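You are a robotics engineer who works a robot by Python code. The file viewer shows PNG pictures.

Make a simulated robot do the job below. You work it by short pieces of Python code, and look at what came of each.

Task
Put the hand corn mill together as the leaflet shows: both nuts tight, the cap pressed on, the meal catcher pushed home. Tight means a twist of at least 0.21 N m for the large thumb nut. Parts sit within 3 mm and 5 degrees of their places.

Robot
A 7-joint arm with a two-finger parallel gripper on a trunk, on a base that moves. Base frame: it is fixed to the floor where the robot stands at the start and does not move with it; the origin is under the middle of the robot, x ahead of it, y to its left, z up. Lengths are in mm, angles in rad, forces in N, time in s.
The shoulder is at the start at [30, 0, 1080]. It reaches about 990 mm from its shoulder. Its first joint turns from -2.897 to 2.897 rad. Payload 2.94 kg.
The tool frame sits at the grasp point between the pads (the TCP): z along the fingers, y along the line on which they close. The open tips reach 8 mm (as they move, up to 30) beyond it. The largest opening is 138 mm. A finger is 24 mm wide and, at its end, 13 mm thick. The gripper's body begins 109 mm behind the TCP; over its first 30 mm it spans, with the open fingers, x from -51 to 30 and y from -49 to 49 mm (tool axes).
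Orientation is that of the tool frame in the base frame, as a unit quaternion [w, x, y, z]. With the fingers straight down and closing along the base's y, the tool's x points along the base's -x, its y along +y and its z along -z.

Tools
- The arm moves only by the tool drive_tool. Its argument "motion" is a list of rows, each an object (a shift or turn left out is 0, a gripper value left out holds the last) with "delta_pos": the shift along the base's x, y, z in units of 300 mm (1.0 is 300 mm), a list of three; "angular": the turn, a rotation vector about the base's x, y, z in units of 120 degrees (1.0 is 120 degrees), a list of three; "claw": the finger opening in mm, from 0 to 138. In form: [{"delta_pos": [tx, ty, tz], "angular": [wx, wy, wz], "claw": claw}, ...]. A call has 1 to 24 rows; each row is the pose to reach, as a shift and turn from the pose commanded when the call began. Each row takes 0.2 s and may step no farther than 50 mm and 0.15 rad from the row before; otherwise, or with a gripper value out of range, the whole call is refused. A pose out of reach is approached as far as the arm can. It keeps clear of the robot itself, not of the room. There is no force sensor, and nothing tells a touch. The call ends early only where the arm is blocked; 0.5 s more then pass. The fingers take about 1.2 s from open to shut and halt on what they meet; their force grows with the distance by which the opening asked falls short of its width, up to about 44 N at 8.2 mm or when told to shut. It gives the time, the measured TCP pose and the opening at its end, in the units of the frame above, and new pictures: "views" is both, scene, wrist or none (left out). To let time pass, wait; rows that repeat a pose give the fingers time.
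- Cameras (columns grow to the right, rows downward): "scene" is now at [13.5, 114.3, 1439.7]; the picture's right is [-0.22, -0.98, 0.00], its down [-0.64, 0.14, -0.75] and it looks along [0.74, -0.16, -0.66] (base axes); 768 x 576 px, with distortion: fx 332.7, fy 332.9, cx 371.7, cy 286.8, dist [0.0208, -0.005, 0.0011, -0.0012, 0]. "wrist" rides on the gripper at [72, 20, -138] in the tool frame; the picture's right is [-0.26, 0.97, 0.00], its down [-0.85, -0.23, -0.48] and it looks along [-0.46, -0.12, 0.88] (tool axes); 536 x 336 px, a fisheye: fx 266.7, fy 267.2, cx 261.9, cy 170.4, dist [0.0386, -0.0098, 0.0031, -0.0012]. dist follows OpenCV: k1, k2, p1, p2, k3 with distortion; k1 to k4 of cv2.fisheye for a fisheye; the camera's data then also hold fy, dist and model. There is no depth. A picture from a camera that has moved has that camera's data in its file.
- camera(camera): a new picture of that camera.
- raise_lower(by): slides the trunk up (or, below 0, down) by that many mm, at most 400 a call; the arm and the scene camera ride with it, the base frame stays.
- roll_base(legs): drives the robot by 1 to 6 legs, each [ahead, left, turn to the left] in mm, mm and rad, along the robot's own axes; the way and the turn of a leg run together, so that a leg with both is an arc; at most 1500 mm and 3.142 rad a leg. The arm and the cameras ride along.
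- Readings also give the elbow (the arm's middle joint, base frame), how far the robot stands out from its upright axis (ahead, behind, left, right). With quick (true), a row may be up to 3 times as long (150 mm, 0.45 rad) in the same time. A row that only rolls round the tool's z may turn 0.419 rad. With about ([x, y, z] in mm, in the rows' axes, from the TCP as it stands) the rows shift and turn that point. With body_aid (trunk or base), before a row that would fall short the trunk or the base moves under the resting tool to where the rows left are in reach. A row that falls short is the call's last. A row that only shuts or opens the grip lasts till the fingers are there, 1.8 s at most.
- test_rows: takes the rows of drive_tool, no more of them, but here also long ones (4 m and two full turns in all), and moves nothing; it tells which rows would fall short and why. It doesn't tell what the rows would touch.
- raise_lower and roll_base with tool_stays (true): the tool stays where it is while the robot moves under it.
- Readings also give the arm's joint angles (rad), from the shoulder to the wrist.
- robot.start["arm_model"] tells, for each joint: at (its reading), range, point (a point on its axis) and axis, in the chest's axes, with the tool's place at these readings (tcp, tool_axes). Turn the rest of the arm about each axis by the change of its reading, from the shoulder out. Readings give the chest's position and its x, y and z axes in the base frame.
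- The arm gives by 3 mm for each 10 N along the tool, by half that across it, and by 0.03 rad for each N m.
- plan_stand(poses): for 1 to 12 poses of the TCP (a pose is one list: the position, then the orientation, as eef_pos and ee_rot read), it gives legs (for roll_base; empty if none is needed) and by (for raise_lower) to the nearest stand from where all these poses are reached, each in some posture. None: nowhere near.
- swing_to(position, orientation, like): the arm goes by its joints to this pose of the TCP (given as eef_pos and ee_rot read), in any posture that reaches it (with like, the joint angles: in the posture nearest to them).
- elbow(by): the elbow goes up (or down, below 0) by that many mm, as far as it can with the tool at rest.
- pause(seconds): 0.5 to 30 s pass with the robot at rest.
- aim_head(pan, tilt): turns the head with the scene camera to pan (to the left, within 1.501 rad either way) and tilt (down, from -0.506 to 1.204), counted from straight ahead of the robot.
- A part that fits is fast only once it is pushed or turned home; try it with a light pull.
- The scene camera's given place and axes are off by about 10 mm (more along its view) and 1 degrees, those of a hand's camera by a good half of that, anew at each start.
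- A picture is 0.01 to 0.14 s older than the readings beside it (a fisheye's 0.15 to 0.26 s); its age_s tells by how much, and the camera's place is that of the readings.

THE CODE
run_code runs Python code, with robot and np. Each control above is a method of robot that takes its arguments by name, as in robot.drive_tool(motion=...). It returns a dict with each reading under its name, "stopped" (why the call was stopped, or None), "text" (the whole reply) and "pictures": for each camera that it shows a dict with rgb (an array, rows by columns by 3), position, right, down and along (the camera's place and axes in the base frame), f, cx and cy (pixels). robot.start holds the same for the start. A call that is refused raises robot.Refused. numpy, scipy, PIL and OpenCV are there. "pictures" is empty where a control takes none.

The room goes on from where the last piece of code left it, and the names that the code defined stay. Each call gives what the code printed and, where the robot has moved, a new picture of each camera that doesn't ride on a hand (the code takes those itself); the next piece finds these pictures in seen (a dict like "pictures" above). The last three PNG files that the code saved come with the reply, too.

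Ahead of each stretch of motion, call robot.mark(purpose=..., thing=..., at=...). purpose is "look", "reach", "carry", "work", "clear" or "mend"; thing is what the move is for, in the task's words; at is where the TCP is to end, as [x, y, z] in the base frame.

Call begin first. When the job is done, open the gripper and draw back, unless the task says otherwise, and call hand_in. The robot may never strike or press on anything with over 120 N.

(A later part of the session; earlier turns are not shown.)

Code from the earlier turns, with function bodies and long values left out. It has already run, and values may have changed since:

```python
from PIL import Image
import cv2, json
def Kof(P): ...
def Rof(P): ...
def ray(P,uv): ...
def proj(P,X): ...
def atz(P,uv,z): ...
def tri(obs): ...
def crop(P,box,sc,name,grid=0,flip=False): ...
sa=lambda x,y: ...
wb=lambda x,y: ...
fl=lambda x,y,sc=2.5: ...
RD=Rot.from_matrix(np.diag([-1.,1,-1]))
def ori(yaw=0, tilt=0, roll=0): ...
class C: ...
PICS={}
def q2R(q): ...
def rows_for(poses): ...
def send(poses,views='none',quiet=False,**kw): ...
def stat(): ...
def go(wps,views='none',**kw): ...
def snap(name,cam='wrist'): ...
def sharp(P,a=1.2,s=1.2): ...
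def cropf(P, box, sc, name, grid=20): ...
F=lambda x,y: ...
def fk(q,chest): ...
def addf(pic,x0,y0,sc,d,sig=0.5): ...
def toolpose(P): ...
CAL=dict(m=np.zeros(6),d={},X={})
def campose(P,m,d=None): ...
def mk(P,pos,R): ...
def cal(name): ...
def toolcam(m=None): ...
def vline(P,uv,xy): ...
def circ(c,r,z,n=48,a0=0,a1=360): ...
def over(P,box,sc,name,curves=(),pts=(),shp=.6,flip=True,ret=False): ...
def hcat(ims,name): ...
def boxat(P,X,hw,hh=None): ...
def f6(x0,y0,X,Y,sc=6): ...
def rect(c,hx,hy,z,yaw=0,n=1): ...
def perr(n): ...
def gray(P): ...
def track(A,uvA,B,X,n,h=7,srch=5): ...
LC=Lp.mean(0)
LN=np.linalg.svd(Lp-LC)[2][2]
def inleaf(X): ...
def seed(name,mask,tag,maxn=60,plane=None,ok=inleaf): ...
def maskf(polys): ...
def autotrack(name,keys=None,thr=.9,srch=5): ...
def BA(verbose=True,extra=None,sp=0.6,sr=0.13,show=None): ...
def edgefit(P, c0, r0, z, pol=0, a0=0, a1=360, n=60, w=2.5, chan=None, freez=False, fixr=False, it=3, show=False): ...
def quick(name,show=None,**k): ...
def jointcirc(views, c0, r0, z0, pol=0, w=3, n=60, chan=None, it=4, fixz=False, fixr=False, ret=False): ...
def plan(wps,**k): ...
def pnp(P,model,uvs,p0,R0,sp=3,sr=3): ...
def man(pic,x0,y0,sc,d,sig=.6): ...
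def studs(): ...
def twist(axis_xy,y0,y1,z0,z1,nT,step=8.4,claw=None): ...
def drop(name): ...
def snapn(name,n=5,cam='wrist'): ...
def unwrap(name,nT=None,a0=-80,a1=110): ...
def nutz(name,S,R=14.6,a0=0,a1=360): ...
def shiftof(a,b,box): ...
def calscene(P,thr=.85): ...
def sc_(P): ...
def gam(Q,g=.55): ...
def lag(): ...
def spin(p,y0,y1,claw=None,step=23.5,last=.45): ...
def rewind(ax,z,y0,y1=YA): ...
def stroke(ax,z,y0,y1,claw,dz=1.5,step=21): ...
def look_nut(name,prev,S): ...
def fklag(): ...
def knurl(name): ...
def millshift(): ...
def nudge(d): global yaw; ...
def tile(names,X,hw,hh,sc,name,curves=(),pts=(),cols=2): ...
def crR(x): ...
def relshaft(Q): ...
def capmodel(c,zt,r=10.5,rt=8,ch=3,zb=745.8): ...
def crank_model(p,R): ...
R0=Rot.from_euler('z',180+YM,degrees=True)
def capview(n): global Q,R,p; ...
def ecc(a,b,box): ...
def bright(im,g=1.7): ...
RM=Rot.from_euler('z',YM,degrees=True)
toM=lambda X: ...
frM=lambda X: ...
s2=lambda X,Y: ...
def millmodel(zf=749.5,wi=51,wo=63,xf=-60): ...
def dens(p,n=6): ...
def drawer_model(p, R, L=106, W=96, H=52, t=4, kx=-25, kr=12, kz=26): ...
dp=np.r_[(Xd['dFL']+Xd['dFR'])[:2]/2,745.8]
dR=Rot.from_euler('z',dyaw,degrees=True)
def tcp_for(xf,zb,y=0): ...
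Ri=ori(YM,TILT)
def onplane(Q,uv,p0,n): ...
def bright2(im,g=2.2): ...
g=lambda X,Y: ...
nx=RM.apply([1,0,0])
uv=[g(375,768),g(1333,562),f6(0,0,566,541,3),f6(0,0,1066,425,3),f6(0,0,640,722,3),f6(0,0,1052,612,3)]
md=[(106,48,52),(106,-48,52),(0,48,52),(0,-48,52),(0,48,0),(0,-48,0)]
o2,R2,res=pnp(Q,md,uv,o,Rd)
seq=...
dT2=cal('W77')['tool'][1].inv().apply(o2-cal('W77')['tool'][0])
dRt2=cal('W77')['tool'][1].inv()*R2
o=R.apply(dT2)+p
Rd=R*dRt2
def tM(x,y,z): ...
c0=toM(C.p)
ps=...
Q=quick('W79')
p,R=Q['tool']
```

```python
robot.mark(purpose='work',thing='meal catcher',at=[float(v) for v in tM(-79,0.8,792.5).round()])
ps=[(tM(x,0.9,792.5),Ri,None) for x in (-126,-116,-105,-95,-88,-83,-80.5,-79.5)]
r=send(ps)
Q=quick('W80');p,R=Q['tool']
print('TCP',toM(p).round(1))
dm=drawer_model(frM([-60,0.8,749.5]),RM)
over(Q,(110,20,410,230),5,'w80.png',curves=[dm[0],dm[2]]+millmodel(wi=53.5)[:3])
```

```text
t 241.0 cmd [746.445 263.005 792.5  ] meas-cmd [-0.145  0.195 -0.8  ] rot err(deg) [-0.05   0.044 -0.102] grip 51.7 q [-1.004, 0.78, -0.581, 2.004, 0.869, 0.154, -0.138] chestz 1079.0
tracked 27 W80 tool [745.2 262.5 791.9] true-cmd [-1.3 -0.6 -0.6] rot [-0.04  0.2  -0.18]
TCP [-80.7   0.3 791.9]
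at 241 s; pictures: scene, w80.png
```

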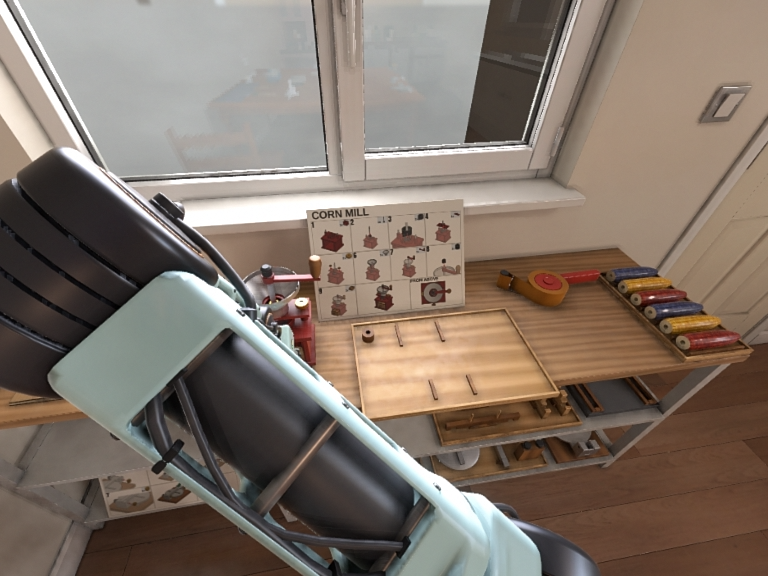

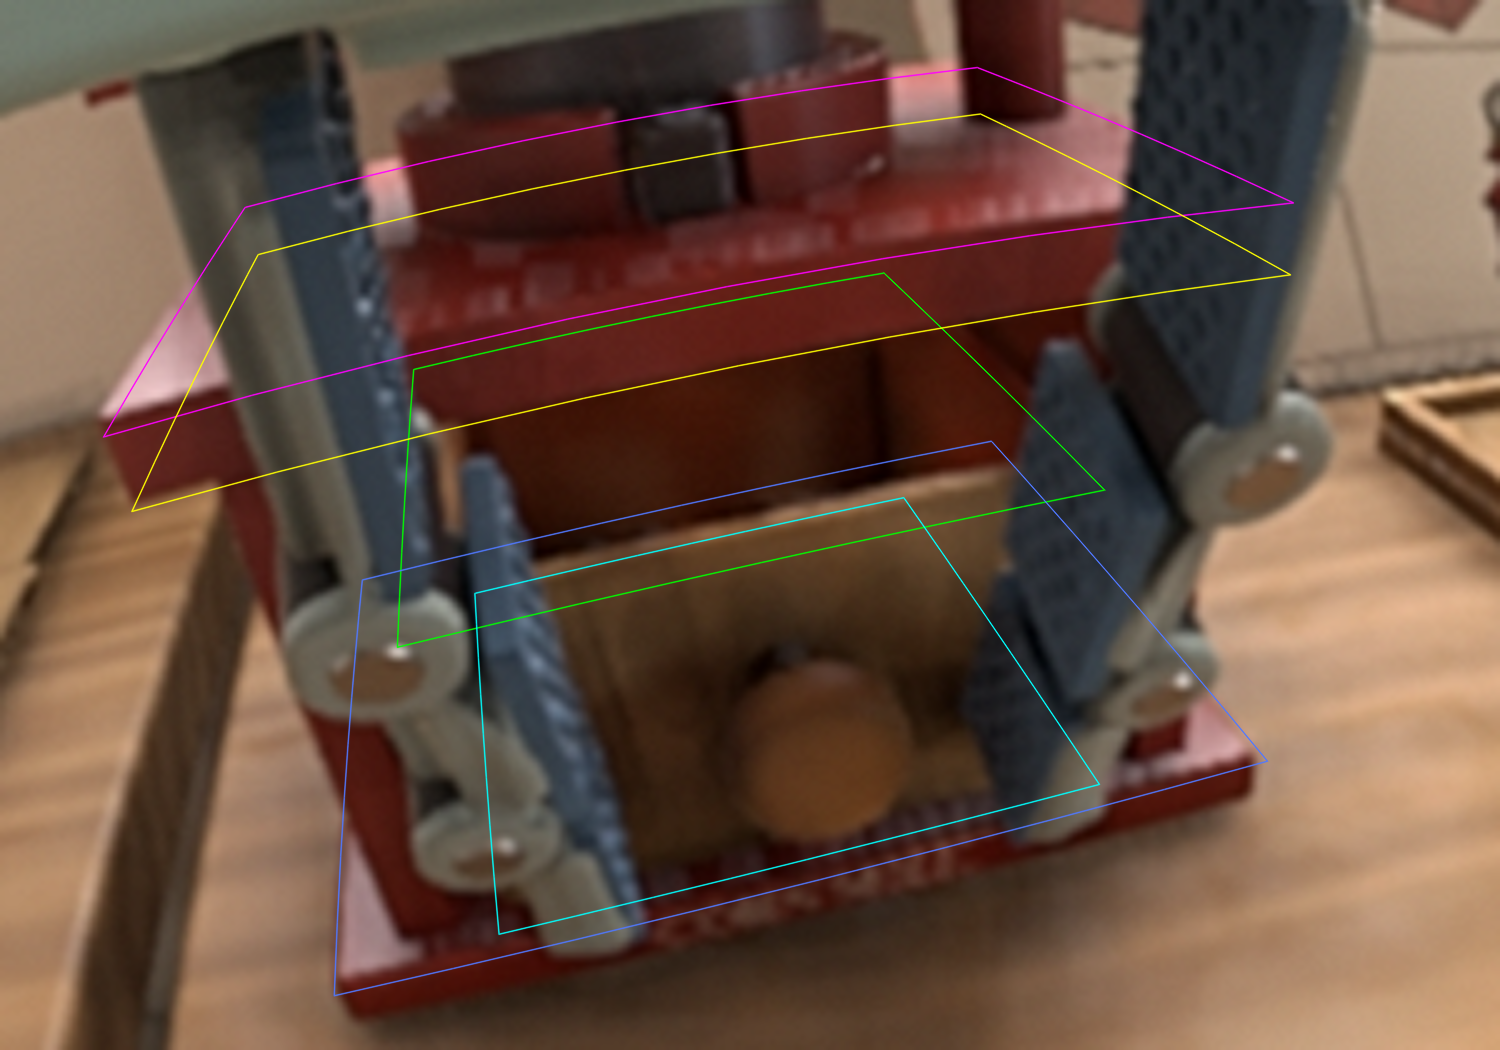

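```python
Sn=snapn('S80',cam='scene');A=gray(PICS['S64']);B=gray(Sn)
for nm,(x0,y0,x1,y1) in (('nutR',(293,295,312,312)),('knob',(306,252,324,280)),('base R',(305,345,322,372)),('tray',(352,320,378,346)),('leaflet',(330,210,400,250)),('hopper',(275,265,302,290))):
    wm=np.array([[1,0,x0],[0,1,y0]],np.float32)
    try: cc,wm=cv2.findTransformECC(A[y0:y1,x0:x1].copy(),B,wm,cv2.MOTION_TRANSLATION,(3,100,1e-6),None,1);print(nm,round(cc,2),(wm[:,2]-[x0,y0]).round(2))
    except Exception as e: print(nm,None)
g=lambda X,Y:f6(110,20,X,Y,5)
for nm,XY,z in (('topFL',(100,417),838.6),('baseTL',(337,980),749.5),('baseTR',(1257,757),749.5),('wall Lo foot',(405,935),749.5),('wall Ro foot',(1187,747),749.5),('drawer bottom L',(650,868),749.5),('drawer bottom R',(975,790),749.5),('drawer top L',(545,577),801.5),('drawer top R',(1000,478),801.5)):
    print(nm,toM(atz(Q,g(*XY),z)).round(1))
Q9=cal('W79');print('W79 baseTL',toM(atz(Q9,f6(0,0,540,519,3),749.5)).round(1))
a=bright2(over(Q,(150,100,380,235),7,'',ret=True),1.6);Image.fromarray(a).save('w80z.png')
```

```text
nutR 0.99 [0.1 0.1]
knob 0.98 [-0.14  0.36]
base R 0.79 [ 7.34 -1.89]
tray 0.98 [0.01 0.21]
leaflet 0.99 [0.   0.18]
hopper 0.98 [0.03 0.21]
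topFL [-52.1  77.4 838.6]
baseTL [-61.9  74.6 749.5]
baseTR [-63.5 -73.9 749.5]
wall Lo foot [-55.4  63.6 749.5]
wall Ro foot [-56.8 -64.4 749.5]
drawer bottom L [-53.5  24.2 749.5]
drawer bottom R [-54.  -28.4 749.5]
drawer top L [-51.   28.6 801.5]
drawer top R [-50.9 -35.4 801.5]
W79 baseTL [-61.1  75.  749.5]
at 241 s; pictures: w80z.png
```

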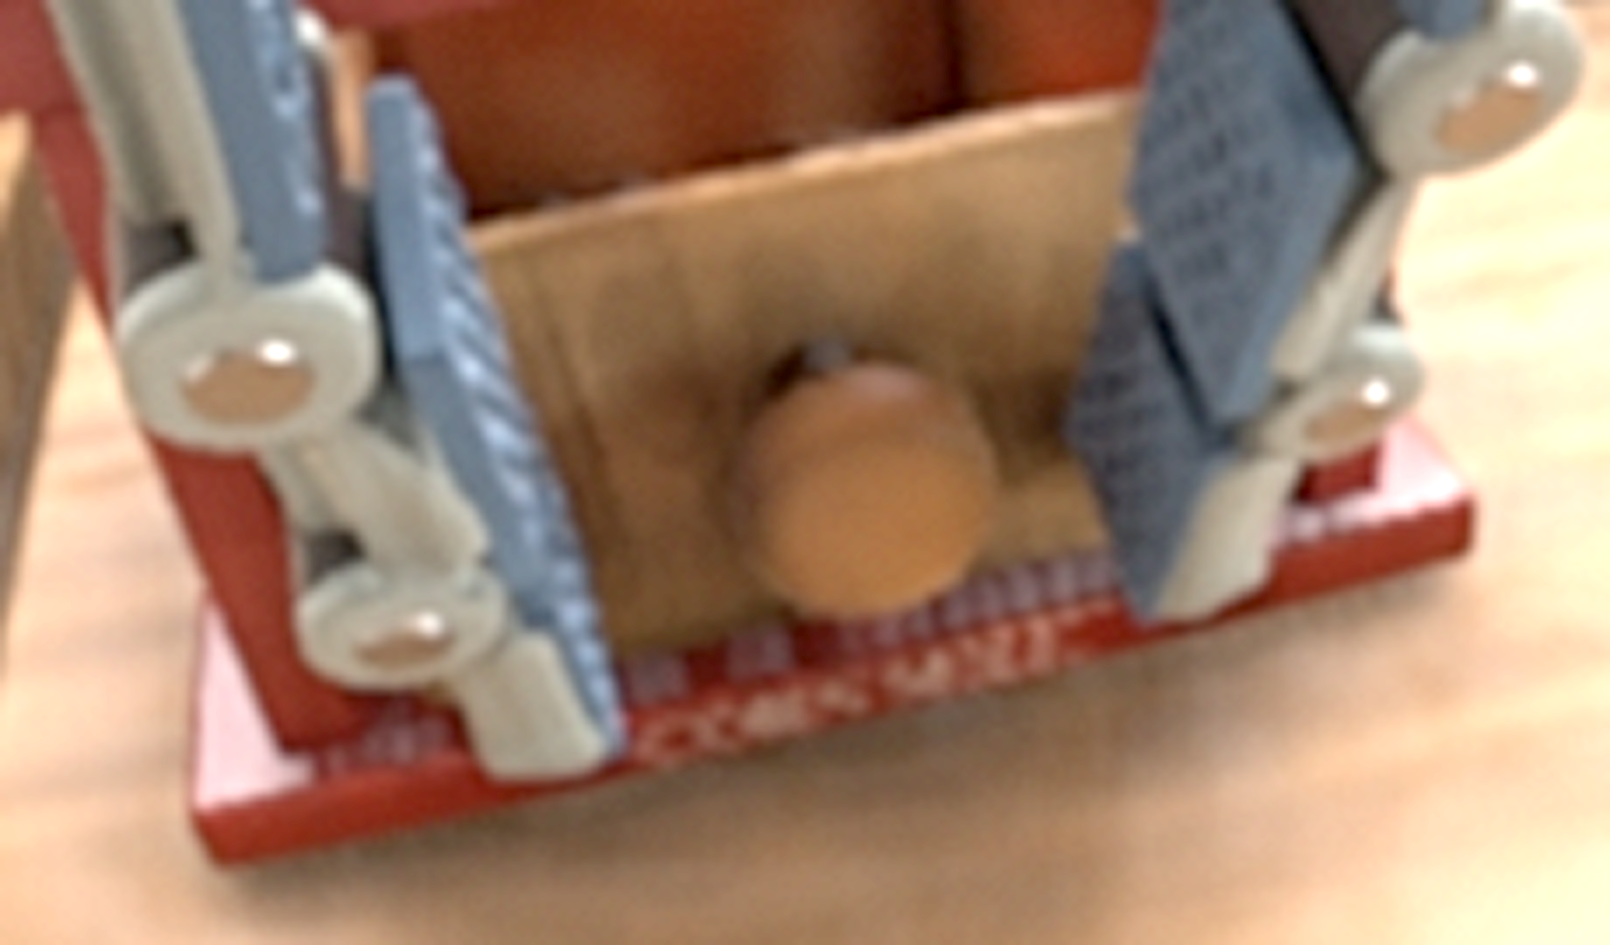

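```python
ps=[(tM(x,0.9,792.5),Ri,None) for x in (-77.5,-75.8,-74.6,-74.2)]
r=send(ps)
def dcheck(n,prev):
    global Q,p,R
    Q=quick(n);p,R=Q['tool'];print('TCP',toM(p).round(1),'cmd',toM(C.p).round(1))
    for nm,bx in (('knob',(252,148,296,192)),('front top',(225,112,300,140)),('top plate',(200,40,300,90)),('base L',(172,200,205,228)),('base R',(338,155,366,185)),('tray',(390,90,440,130))):
        try: print(nm,ecc(prev,n,bx))
        except Exception as e: print(nm,None)
    B=gray(snapn('S'+n[1:],cam='scene'))
    for nm,(x0,y0,x1,y1) in (('nutR',(293,295,312,312)),('knob',(306,252,324,280)),('tray',(352,320,378,346))):
        wm=np.array([[1,0,x0],[0,1,y0]],np.float32)
        cc,wm=cv2.findTransformECC(A[y0:y1,x0:x1].copy(),B,wm,cv2.MOTION_TRANSLATION,(3,100,1e-6),None,1);print('scene',nm,round(cc,2),(wm[:,2]-[x0,y0]).round(2))
    Image.fromarray(bright2(over(Q,(150,100,380,235),7,'',ret=True),1.6)).save(n.lower()+'z.png')
dcheck('W81','W80')
```

```text
t 241.9 cmd [751.733 262.645 792.5  ] meas-cmd [-4.933  0.655 -0.4  ] rot err(deg) [-0.051  0.74   0.008] grip 52.1 q [-1.005, 0.785, -0.592, 1.991, 0.864, 0.178, -0.133] chestz 1079.0
tracked 26 W81 tool [745.8 262.6 792.3] true-cmd [-5.9 -0.1 -0.2] rot [-0.06  0.79 -0.05]
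TCP [-80.1   0.4 792.3] cmd [-74.2   0.9 792.5]
knob (0.961, array([0.23, 0.41]))
front top (0.987, array([-0.63,  0.65]))
top plate (0.921, array([0.95, 0.62]))
base L (0.997, array([0.12, 1.04]))
base R (0.99, array([0.67, 0.83]))
tray (0.993, array([ 0.52, -0.04]))
scene nutR 1.0 [0.11 0.09]
scene knob 0.99 [-0.13  0.35]
scene tray 0.99 [-0.02  0.21]
at 242 s; pictures: scene, w81z.png
```

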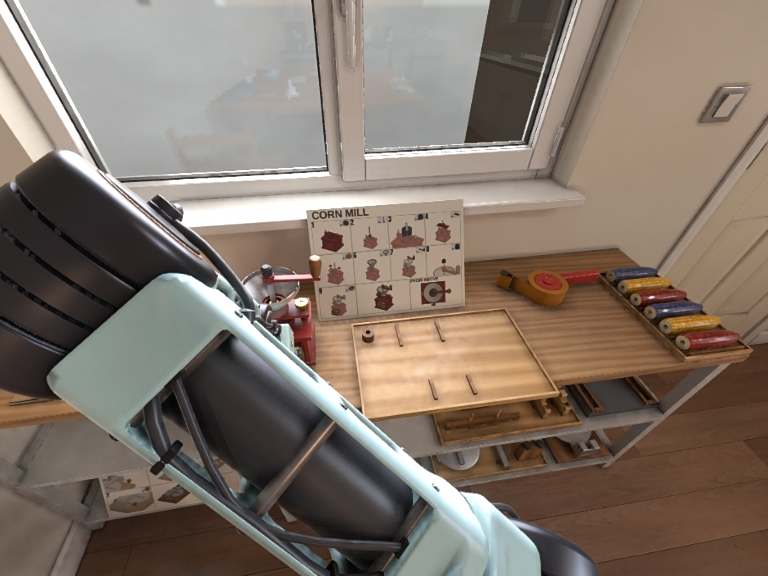

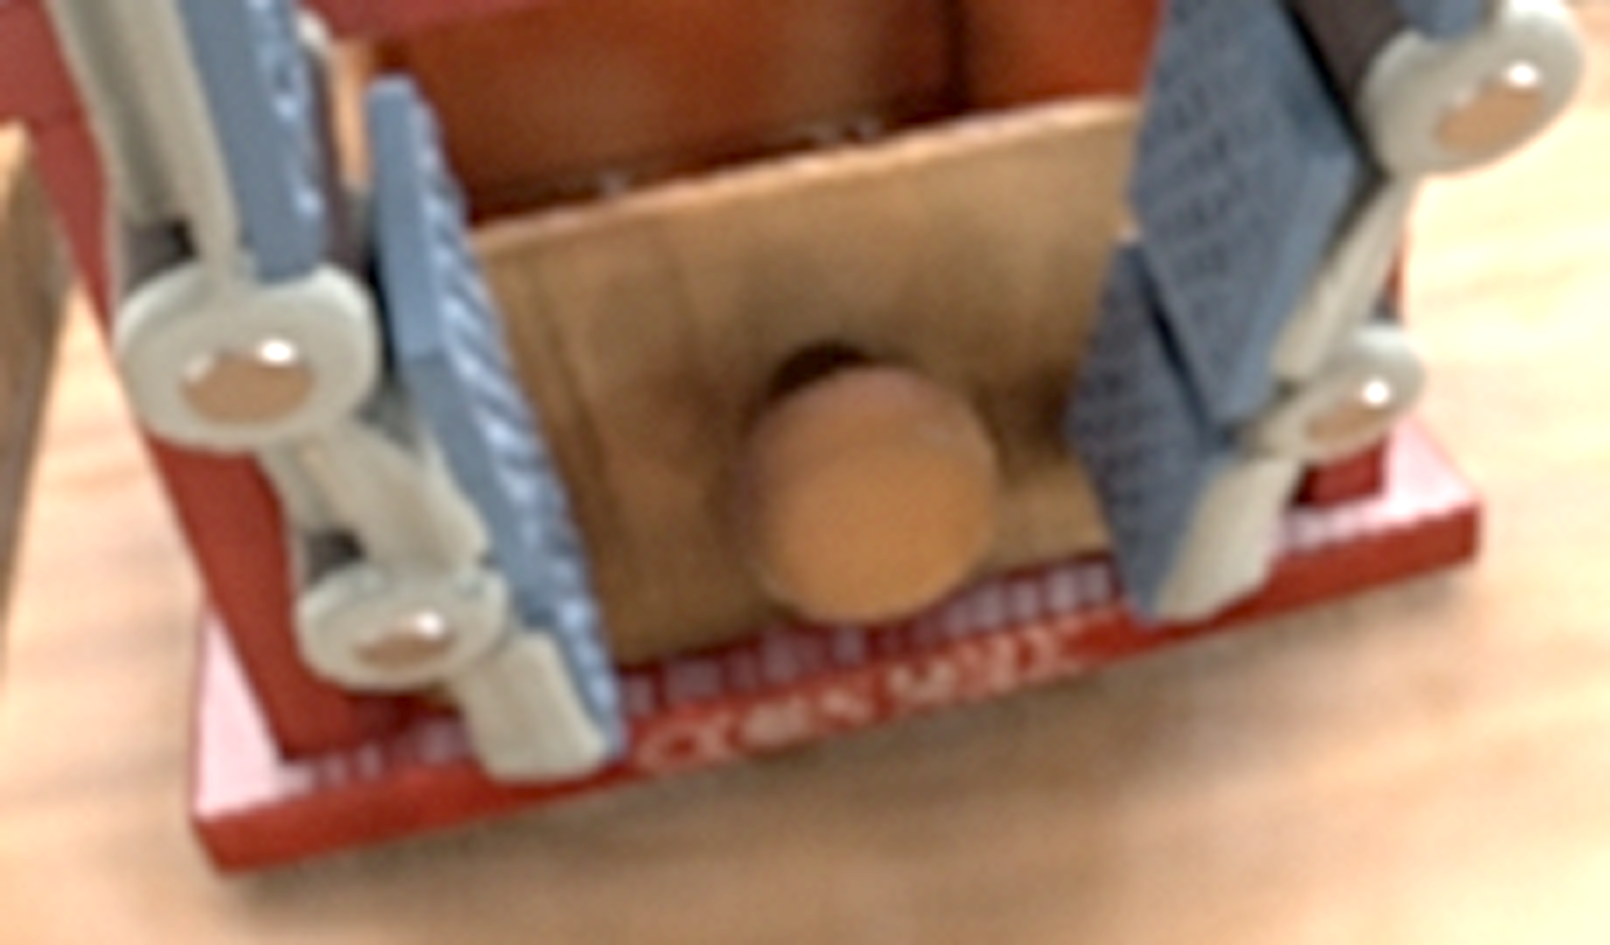

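```python
Q5=cal('W75')
Xc=onplane(Q5,f6(0,0,880,165,3),LC,LN)
n_=LN*np.sign(-LN[0]);ex=np.cross([0,0,1.],n_);ex/=np.linalg.norm(ex);ey=np.cross(n_,ex)
def rectify(Qn,Xc,hw=55,sc=8):
    a=np.arange(-hw,hw,1/sc);U,V=np.meshgrid(a,a);X=Xc+U[...,None]*ex-V[...,None]*ey
    uv=proj(Qn,X.reshape(-1,3)).reshape(len(a),len(a),2).astype(np.float32)
    return cv2.remap(sharp(Qn,.6)['rgb'],uv[...,0],uv[...,1],cv2.INTER_CUBIC)
X2=onplane(Q5,f6(0,0,600,230,3),LC,LN)
hcat([bright2(rectify(Q5,Xc),1.4),bright2(rectify(Q5,X2),1.4)],'lf.png')
# knob's length on the catcher, from the first grasp picture and one from above
print(tri([(cal('W75'),f6(0,0,866,664,3)),(cal('W1'),f6(313,153,458,700,8)),(cal('W73'),f6(406,202,495,1540-800,8))]))
print(dR.inv().apply(tri([(cal('W75'),f6(0,0,866,664,3)),(cal('W1'),f6(313,153,458,700,8)),(cal('W73'),f6(406,202,495,1540-800,8))])[0]-dp))
```

```text
(array([630.095,  -1.969, 777.361]), array([0.245, 0.152, 0.103]))
[-23.866   0.764  31.561]
at 242 s; pictures: lf.png
```

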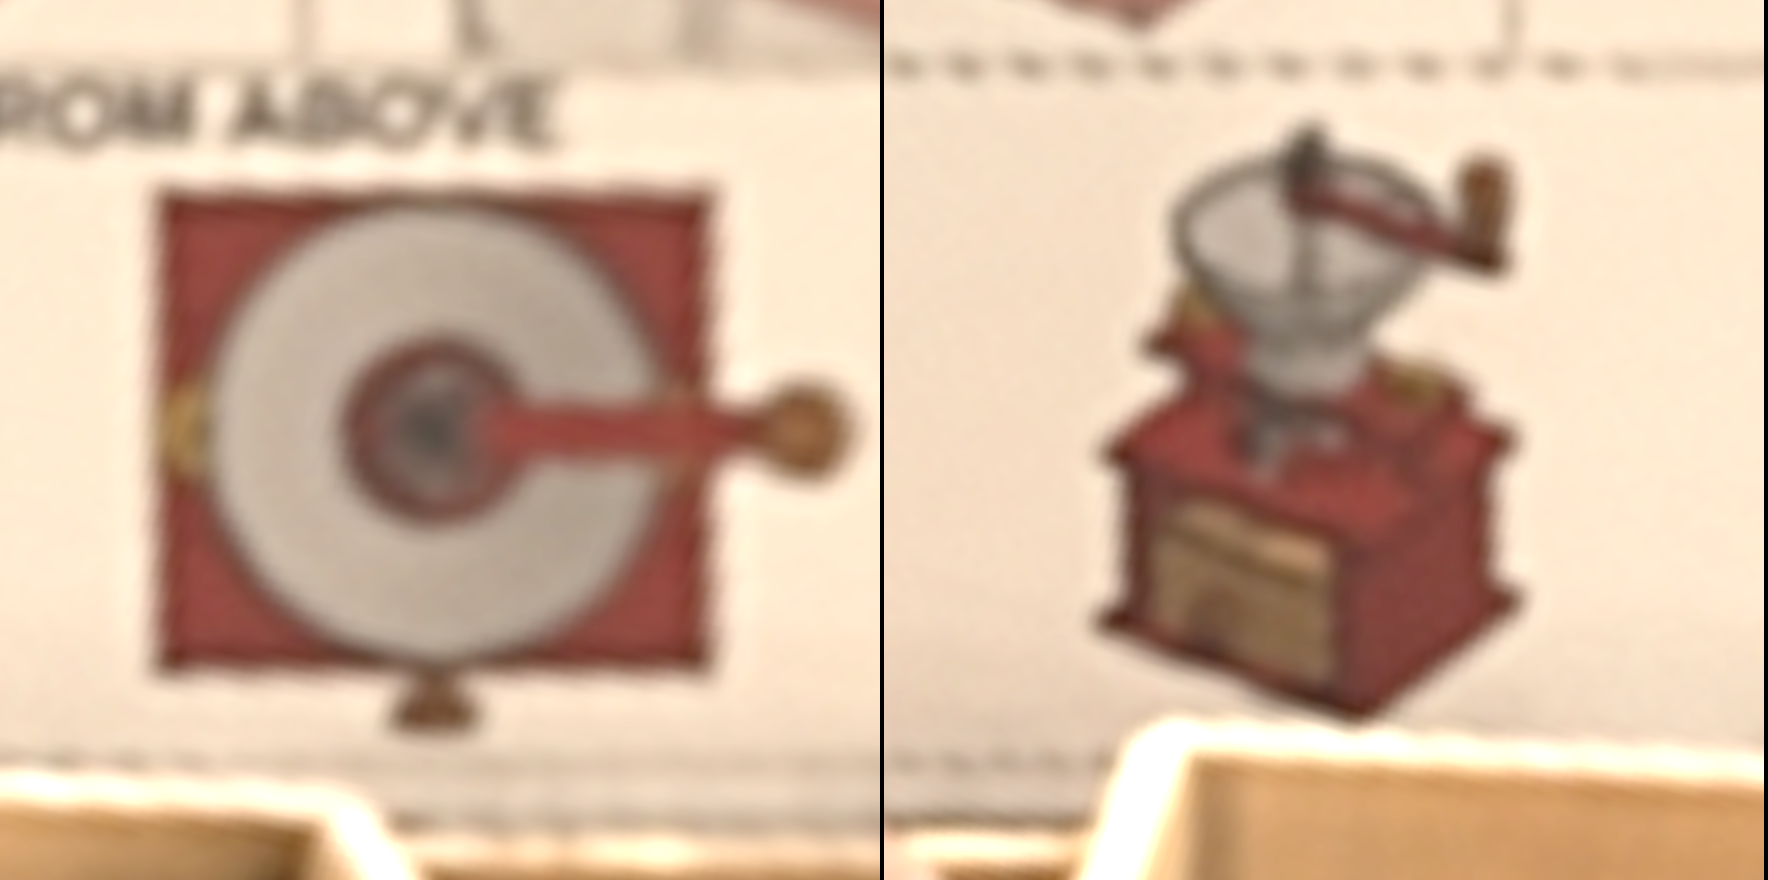

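```python
pe=tM(-185,0,890)
robot.mark(purpose='clear',thing='meal catcher',at=[float(v) for v in pe.round()])
ps=plan([(tM(-115,0.8,800),Ri,None),(tM(-150,0.5,835),Ri,75),(pe+[1,0,-1.5],Ri,110)])+[(pe,Ri,110)]
tx=robot.test_rows(motion=rows_for(ps))['text'];print(tx[:200])
for p_,R_,c in ps: print(toM(p_).round(),c)
if tx.startswith('every'):
    r=send(ps)
    Q=quick('W82');p,R=Q['tool']
    over(Q,(0,0,536,336),3,'w82.png')
    dm=drawer_model(frM([-57,0.8,749.5]),RM,kx=-24,kr=12,kz=31.5)
    Image.fromarray(bright2(over(Q,boxat(Q,frM([-60,0,790]),75,60),9,'',curves=[dm[0],dm[2],dm[3]]+millmodel(wi=53.5)[:3],ret=True),1.4)).save('w82z.png')
    Sn=snapn('S82',cam='scene');over(sc_(Sn),(225,240,345,385),7,'s82.png',flip=False)
```

```text
every row is in reach
[-95.   1. 796.] 52
[-128.    1.  813.] 60.80683666329668
[-154.    0.  842.] 79.33867696946288
[-175.    0.  874.] 100.49193480764501
[-184.    0.  888.] 110
[-185.   -0.  890.] 110
t 243.5 cmd [641.128 269.283 890.   ] meas-cmd [-0.128 -0.083 -0.8  ] rot err(deg) [-0.212  0.049  0.097] grip 109.6 q [-1.63, 0.56, -1.094, 2.278, 0.693, 0.309, 0.119] chestz 1079.4
tracked 28 W82 tool [640.7 268.7 889.4] true-cmd [-0.4 -0.6 -0.6] rot [-0.    0.1   0.18]
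at 243 s; pictures: scene, w82.png, w82z.png, s82.png
```

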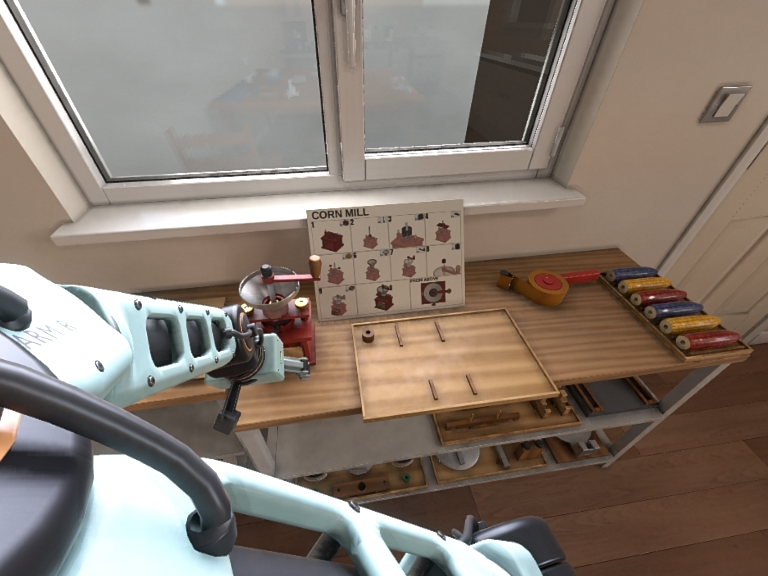

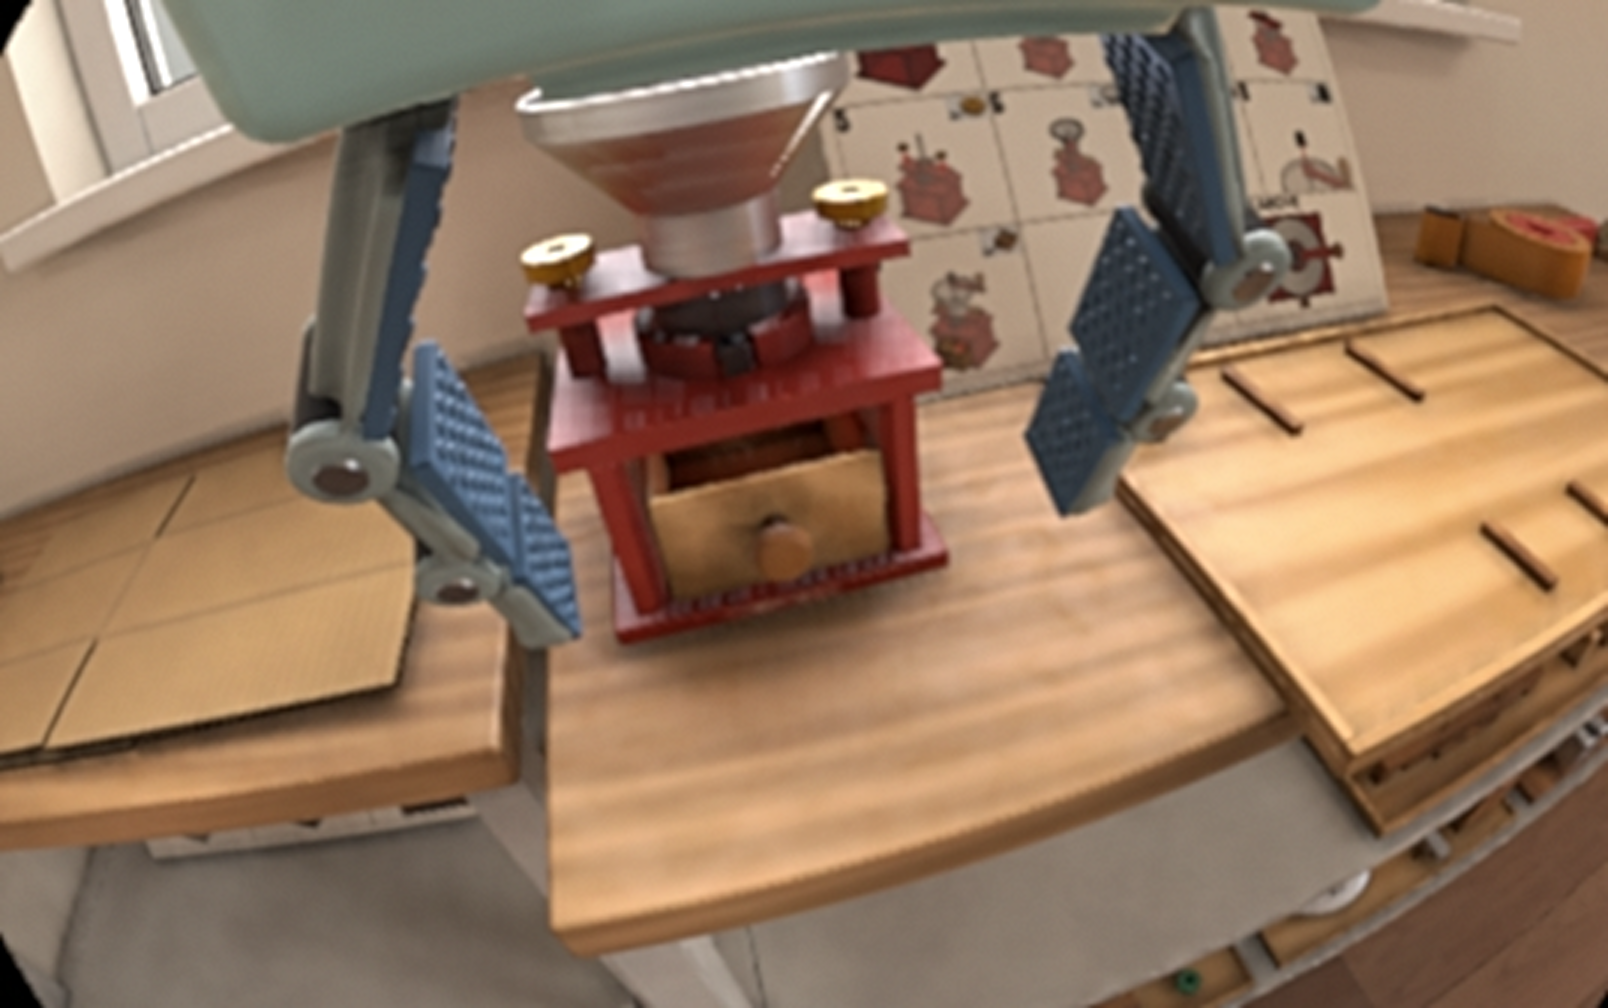

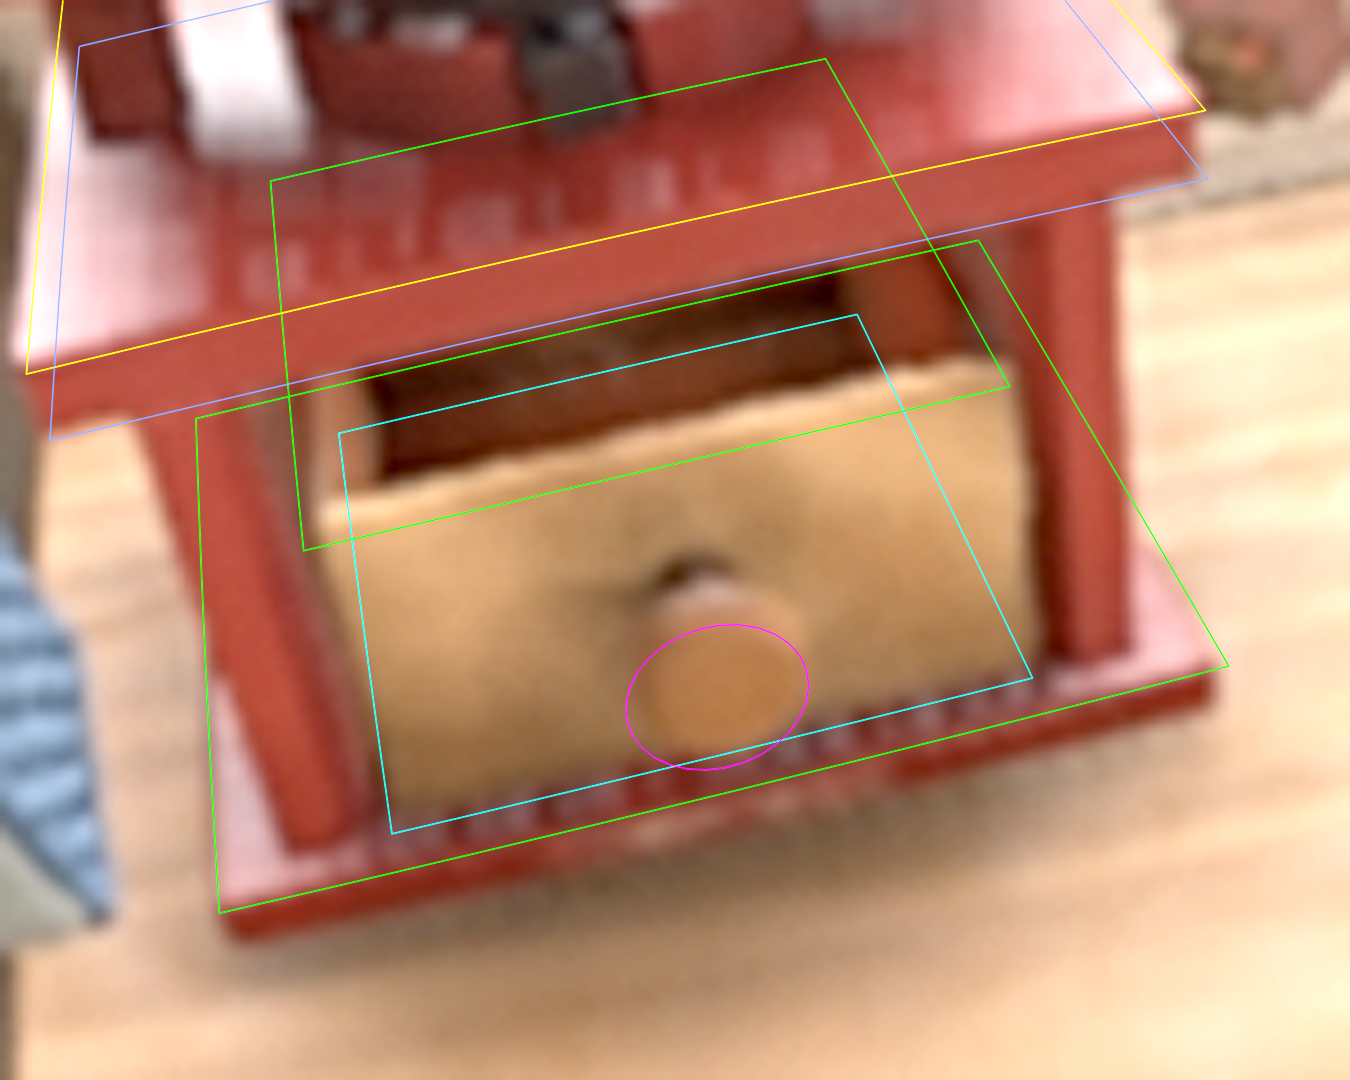

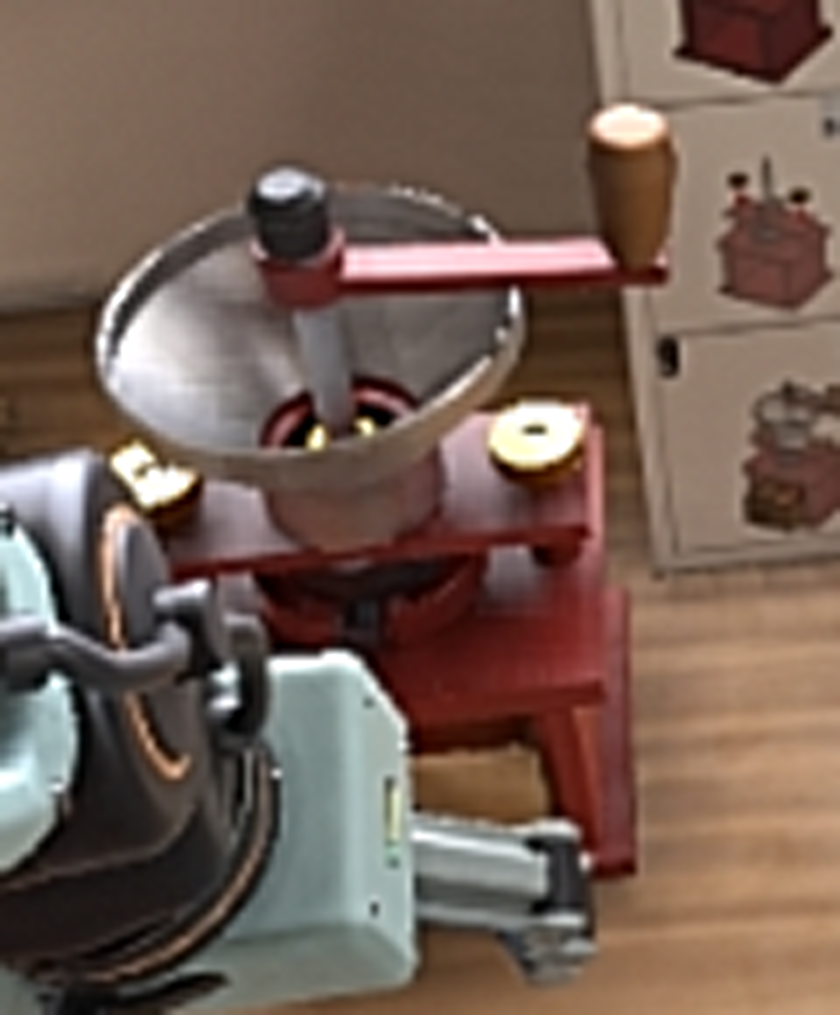

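```python
S82=sc_(PICS['S82']);S64=sc_(PICS['S64'])
print(np.degrees(R0.as_rotvec()))
cmR=crank_model(np.array([825.9,256.7,980.8]),R0)
a=over(S82,(252,248,328,292),13,'',curves=cmR,flip=False,ret=True);b=over(S64,(252,248,328,292),13,'',curves=cmR,flip=False,ret=True)
c=over(cal('W74'),(250,135,410,235),6,'',curves=cmR,ret=True);d=over(cal('W65'),(250,145,410,245),6,'',curves=cmR,ret=True)
hcat([np.vstack([a,b]),np.vstack([c,d])],'ck.png')
Image.fromarray(bright2(over(cal('W82'),(165,10,320,130),9,'',ret=True),1.2)).save('nuts.png')
```

```text
[  0.    0.  176.1]
at 243 s; pictures: ck.png, nuts.png
```

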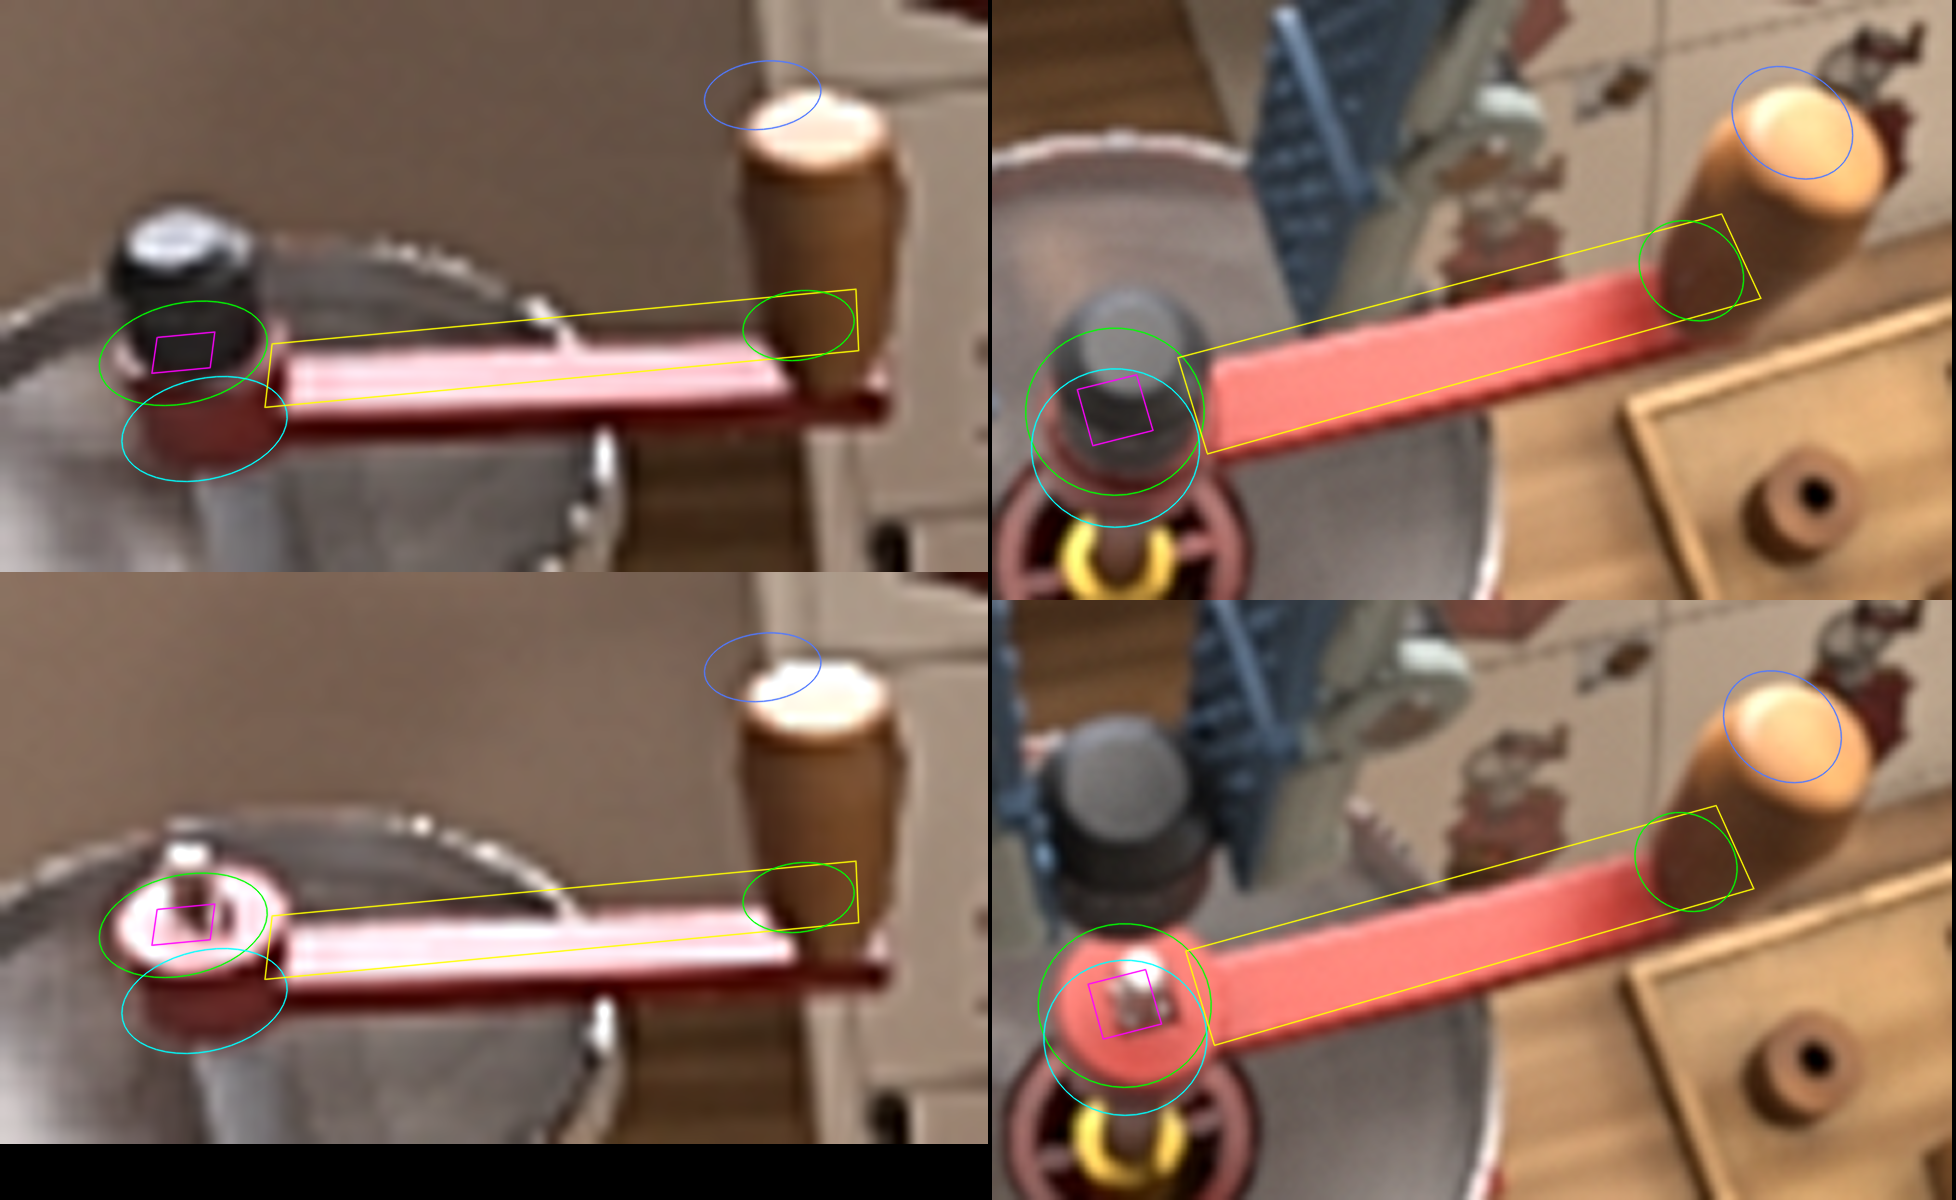

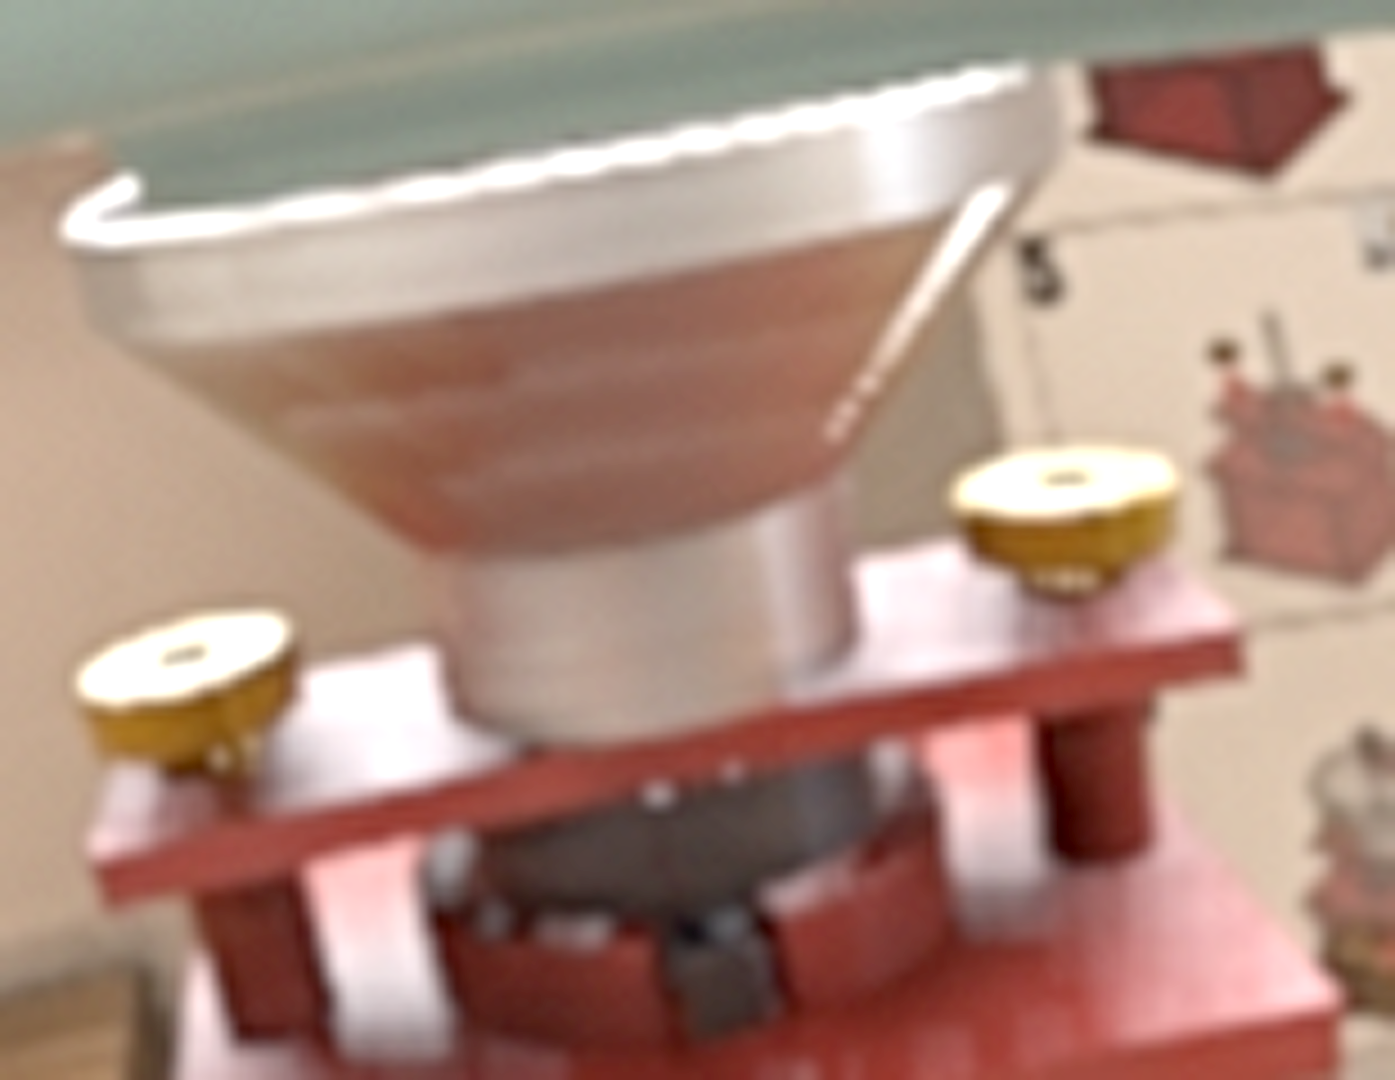

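```python
s13=lambda X,Y:(252+(X+.5)/13-.5,248+(Y+.5)/13-.5)
def blob(P,uv,rad,thr):
    g_=P['rgb'].astype(np.float32).mean(2);g_=cv2.resize(g_,None,fx=8,fy=8,interpolation=cv2.INTER_CUBIC)
    c=(np.array(uv)+.5)*8-.5;yy,xx=np.mgrid[:g_.shape[0],:g_.shape[1]];m=((xx-c[0])**2+(yy-c[1])**2<(rad*8)**2)&(g_>thr)
    return (np.array([xx[m].mean(),yy[m].mean()])+.5)/8-.5
k_s=blob(S82,s13(817,128),6.5,200);print(k_s,s13(817,128))
obsK=[(S82,k_s-[0,0.0]),(cal('W74'),f6(250,135,1799-992,130,6))]
Kt,e=tri(obsK);print('knob top',Kt.round(1),e)
Ct,e=tri([(S82,s13(178,240)),(cal('W74'),f6(220,140,368,372,7))]);print('cap top',Ct.round(1),e,'mill frame',toM(Ct).round(1))
Hh,e=tri([(S64,s13(200,918-572)),(cal('W65'),f6(250,145,1140-992,1008-600,6))]);print('hub top',Hh.round(1),e,toM(Hh).round(1))
Pn,e=tri([(S64,s13(187,855-572)),(cal('W65'),f6(250,145,1139-992,968-600,6))]);print('pin top',Pn.round(1),e,toM(Pn).round(1))
d=toM(Kt)-toM(Hh);print(d.round(1),'sag',np.degrees(np.arctan2(40.3,96.5)-np.arctan2(d[2],np.hypot(d[0],d[1]))).round(2),'len',np.linalg.norm(d).round(1),np.hypot(40.3,96.5).round(1),'yaw',np.degrees(np.arctan2(d[0],-d[1])).round(1))
print('shaft lean',np.degrees(np.arctan2(-toM(Pn)[1],Pn[2]-850)).round(2))
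# the crank as it lay on the tray, for its true shape
print({k:CAL['X'][k].round(1) for k in CAL['X'] if 'cr' in k.lower() or 'kn' in k.lower()})
```

```text
[314.398 257.261] (314.38461538461536, 257.38461538461536)
knob top [ 822.   153.  1011.3] [0.213 0.503]
cap top [ 826.3  253.9 1002.1] [0.497 1.225] mill frame [   0.8   -2.8 1002.1]
hub top [824.1 254.3 982.6] [0.333 0.746] [ -1.4  -2.5 982.6]
pin top [826.2 253.8 993.9] [0.263 0.608] [  0.7  -2.8 993.9]
[   4.7 -101.1   28.6] sag 6.87 len 105.2 104.6 yaw 2.7
shaft lean 1.12
{'crank': array([785.2, -89.4, 781.3]), 'lknob': array([ 877.3, -159.3,  756.9])}
at 243 s; pictures: none, as the robot has not moved
```

```python
for n in ['W%d'%i for i in range(53,75)]:
    Qn=cal(n);print(n,Qn['position'].round(1),'tool',Qn['tool'][0].round(1),np.degrees((Qn['tool'][1]*RD.inv()).as_rotvec()).round(1))
print(tile(['W54','W55','W56','W57','W58','W59'],[790,-40,790],130,90,3,'t1.png',cols=2) if False else '')
ims=[]
for n in ['W54','W56','W58','W59','W60','W61']:
    im=over(cal(n),(200,70,480,280),3,'',ret=True).copy();cv2.putText(im,n,(5,18),0,.6,(0,255,255),1);ims.append(im)
Image.fromarray(np.vstack([np.hstack(ims[i:i+2]) for i in (0,2,4)])).save('t1.png')
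```

```text
W53 [ 749.5  281.3 1090.1] tool [824.9 256.  950.6] [ 0.1 -0.1 -3.9]
W54 [763.2 -92.  981.1] tool [789.1 -50.1 828.3] [-9.2 10.1 82.8]
W55 [ 762.3 -102.9  940.1] tool [788.5 -61.  787.3] [-9.2 10.  82.7]
W56 [ 762.1 -103.1  940.1] tool [788.3 -61.1 787.4] [-9.2  9.9 82.7]
W57 [ 851.   307.2 1170.8] tool [ 825.6  231.5 1031.5] [ -0.2  -0.1 -93.8]
W58 [ 847.9  303.2 1148.9] tool [ 822.8  228.2 1009.2] [  0.    0.1 -93.6]
W59 [ 849.2  304.7 1142.3] tool [ 823.3  230.1 1002.5] [  0.1   0.1 -94.2]
W60 [ 848.6  303.  1133.2] tool [823.3 229.5 992.7] [  0.6   0.4 -94.1]
W61 [ 848.7  304.2 1131.9] tool [823.  229.3 992.2] [  0.    0.  -94.1]
W62 [ 616.7 -236.5  955.2] tool [ 590.8 -311.7  815.8] [ -0.2  -0.  -94.1]
W63 [ 615.9 -236.6  923.5] tool [ 590.3 -312.1  784.2] [ -0.2  -0.2 -94. ]
W64 [ 615.9 -236.8  923.9] tool [ 590.4 -312.3  784.6] [ -0.1  -0.2 -94.1]
W65 [ 751.4  280.7 1209.5] tool [ 826.7  255.6 1070. ] [ 0.2 -0.1 -3.9]
W66 [ 750.8  278.7 1176.2] tool [ 826.2  253.5 1036.8] [ 0.2 -0.1 -3.9]
W67 [ 749.7  279.  1164.6] tool [ 825.   253.9 1025.1] [ 0.2 -0.1 -3.9]
W68 [ 748.9  281.6 1159.1] tool [ 824.7  256.5 1019.9] [ 0.2 -0.3 -3.9]
W69 [ 750.2  282.1 1159.1] tool [ 826.1  256.8 1019.9] [ 0.1 -0.3 -3.9]
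W70 [ 750.   281.7 1160.4] tool [ 825.6  256.3 1021.1] [ 0.  -0.2 -3.9]
W71 [ 750.6  282.4 1162.6] tool [ 825.8  256.9 1023.1] [-0.  -0.  -3.9]
W72 [ 750.6  282.1 1160.6] tool [ 826.   256.7 1021.1] [ 0.  -0.1 -3.9]
W73 [ 749.5  281.8 1159.9] tool [ 825.8  256.7 1020.9] [ 0.1 -0.5 -3.9]
W74 [ 747.2  282.3 1199.4] tool [ 822.   256.4 1059.7] [-0.2  0.1 -3.9]
at 243 s; pictures: t1.png
```

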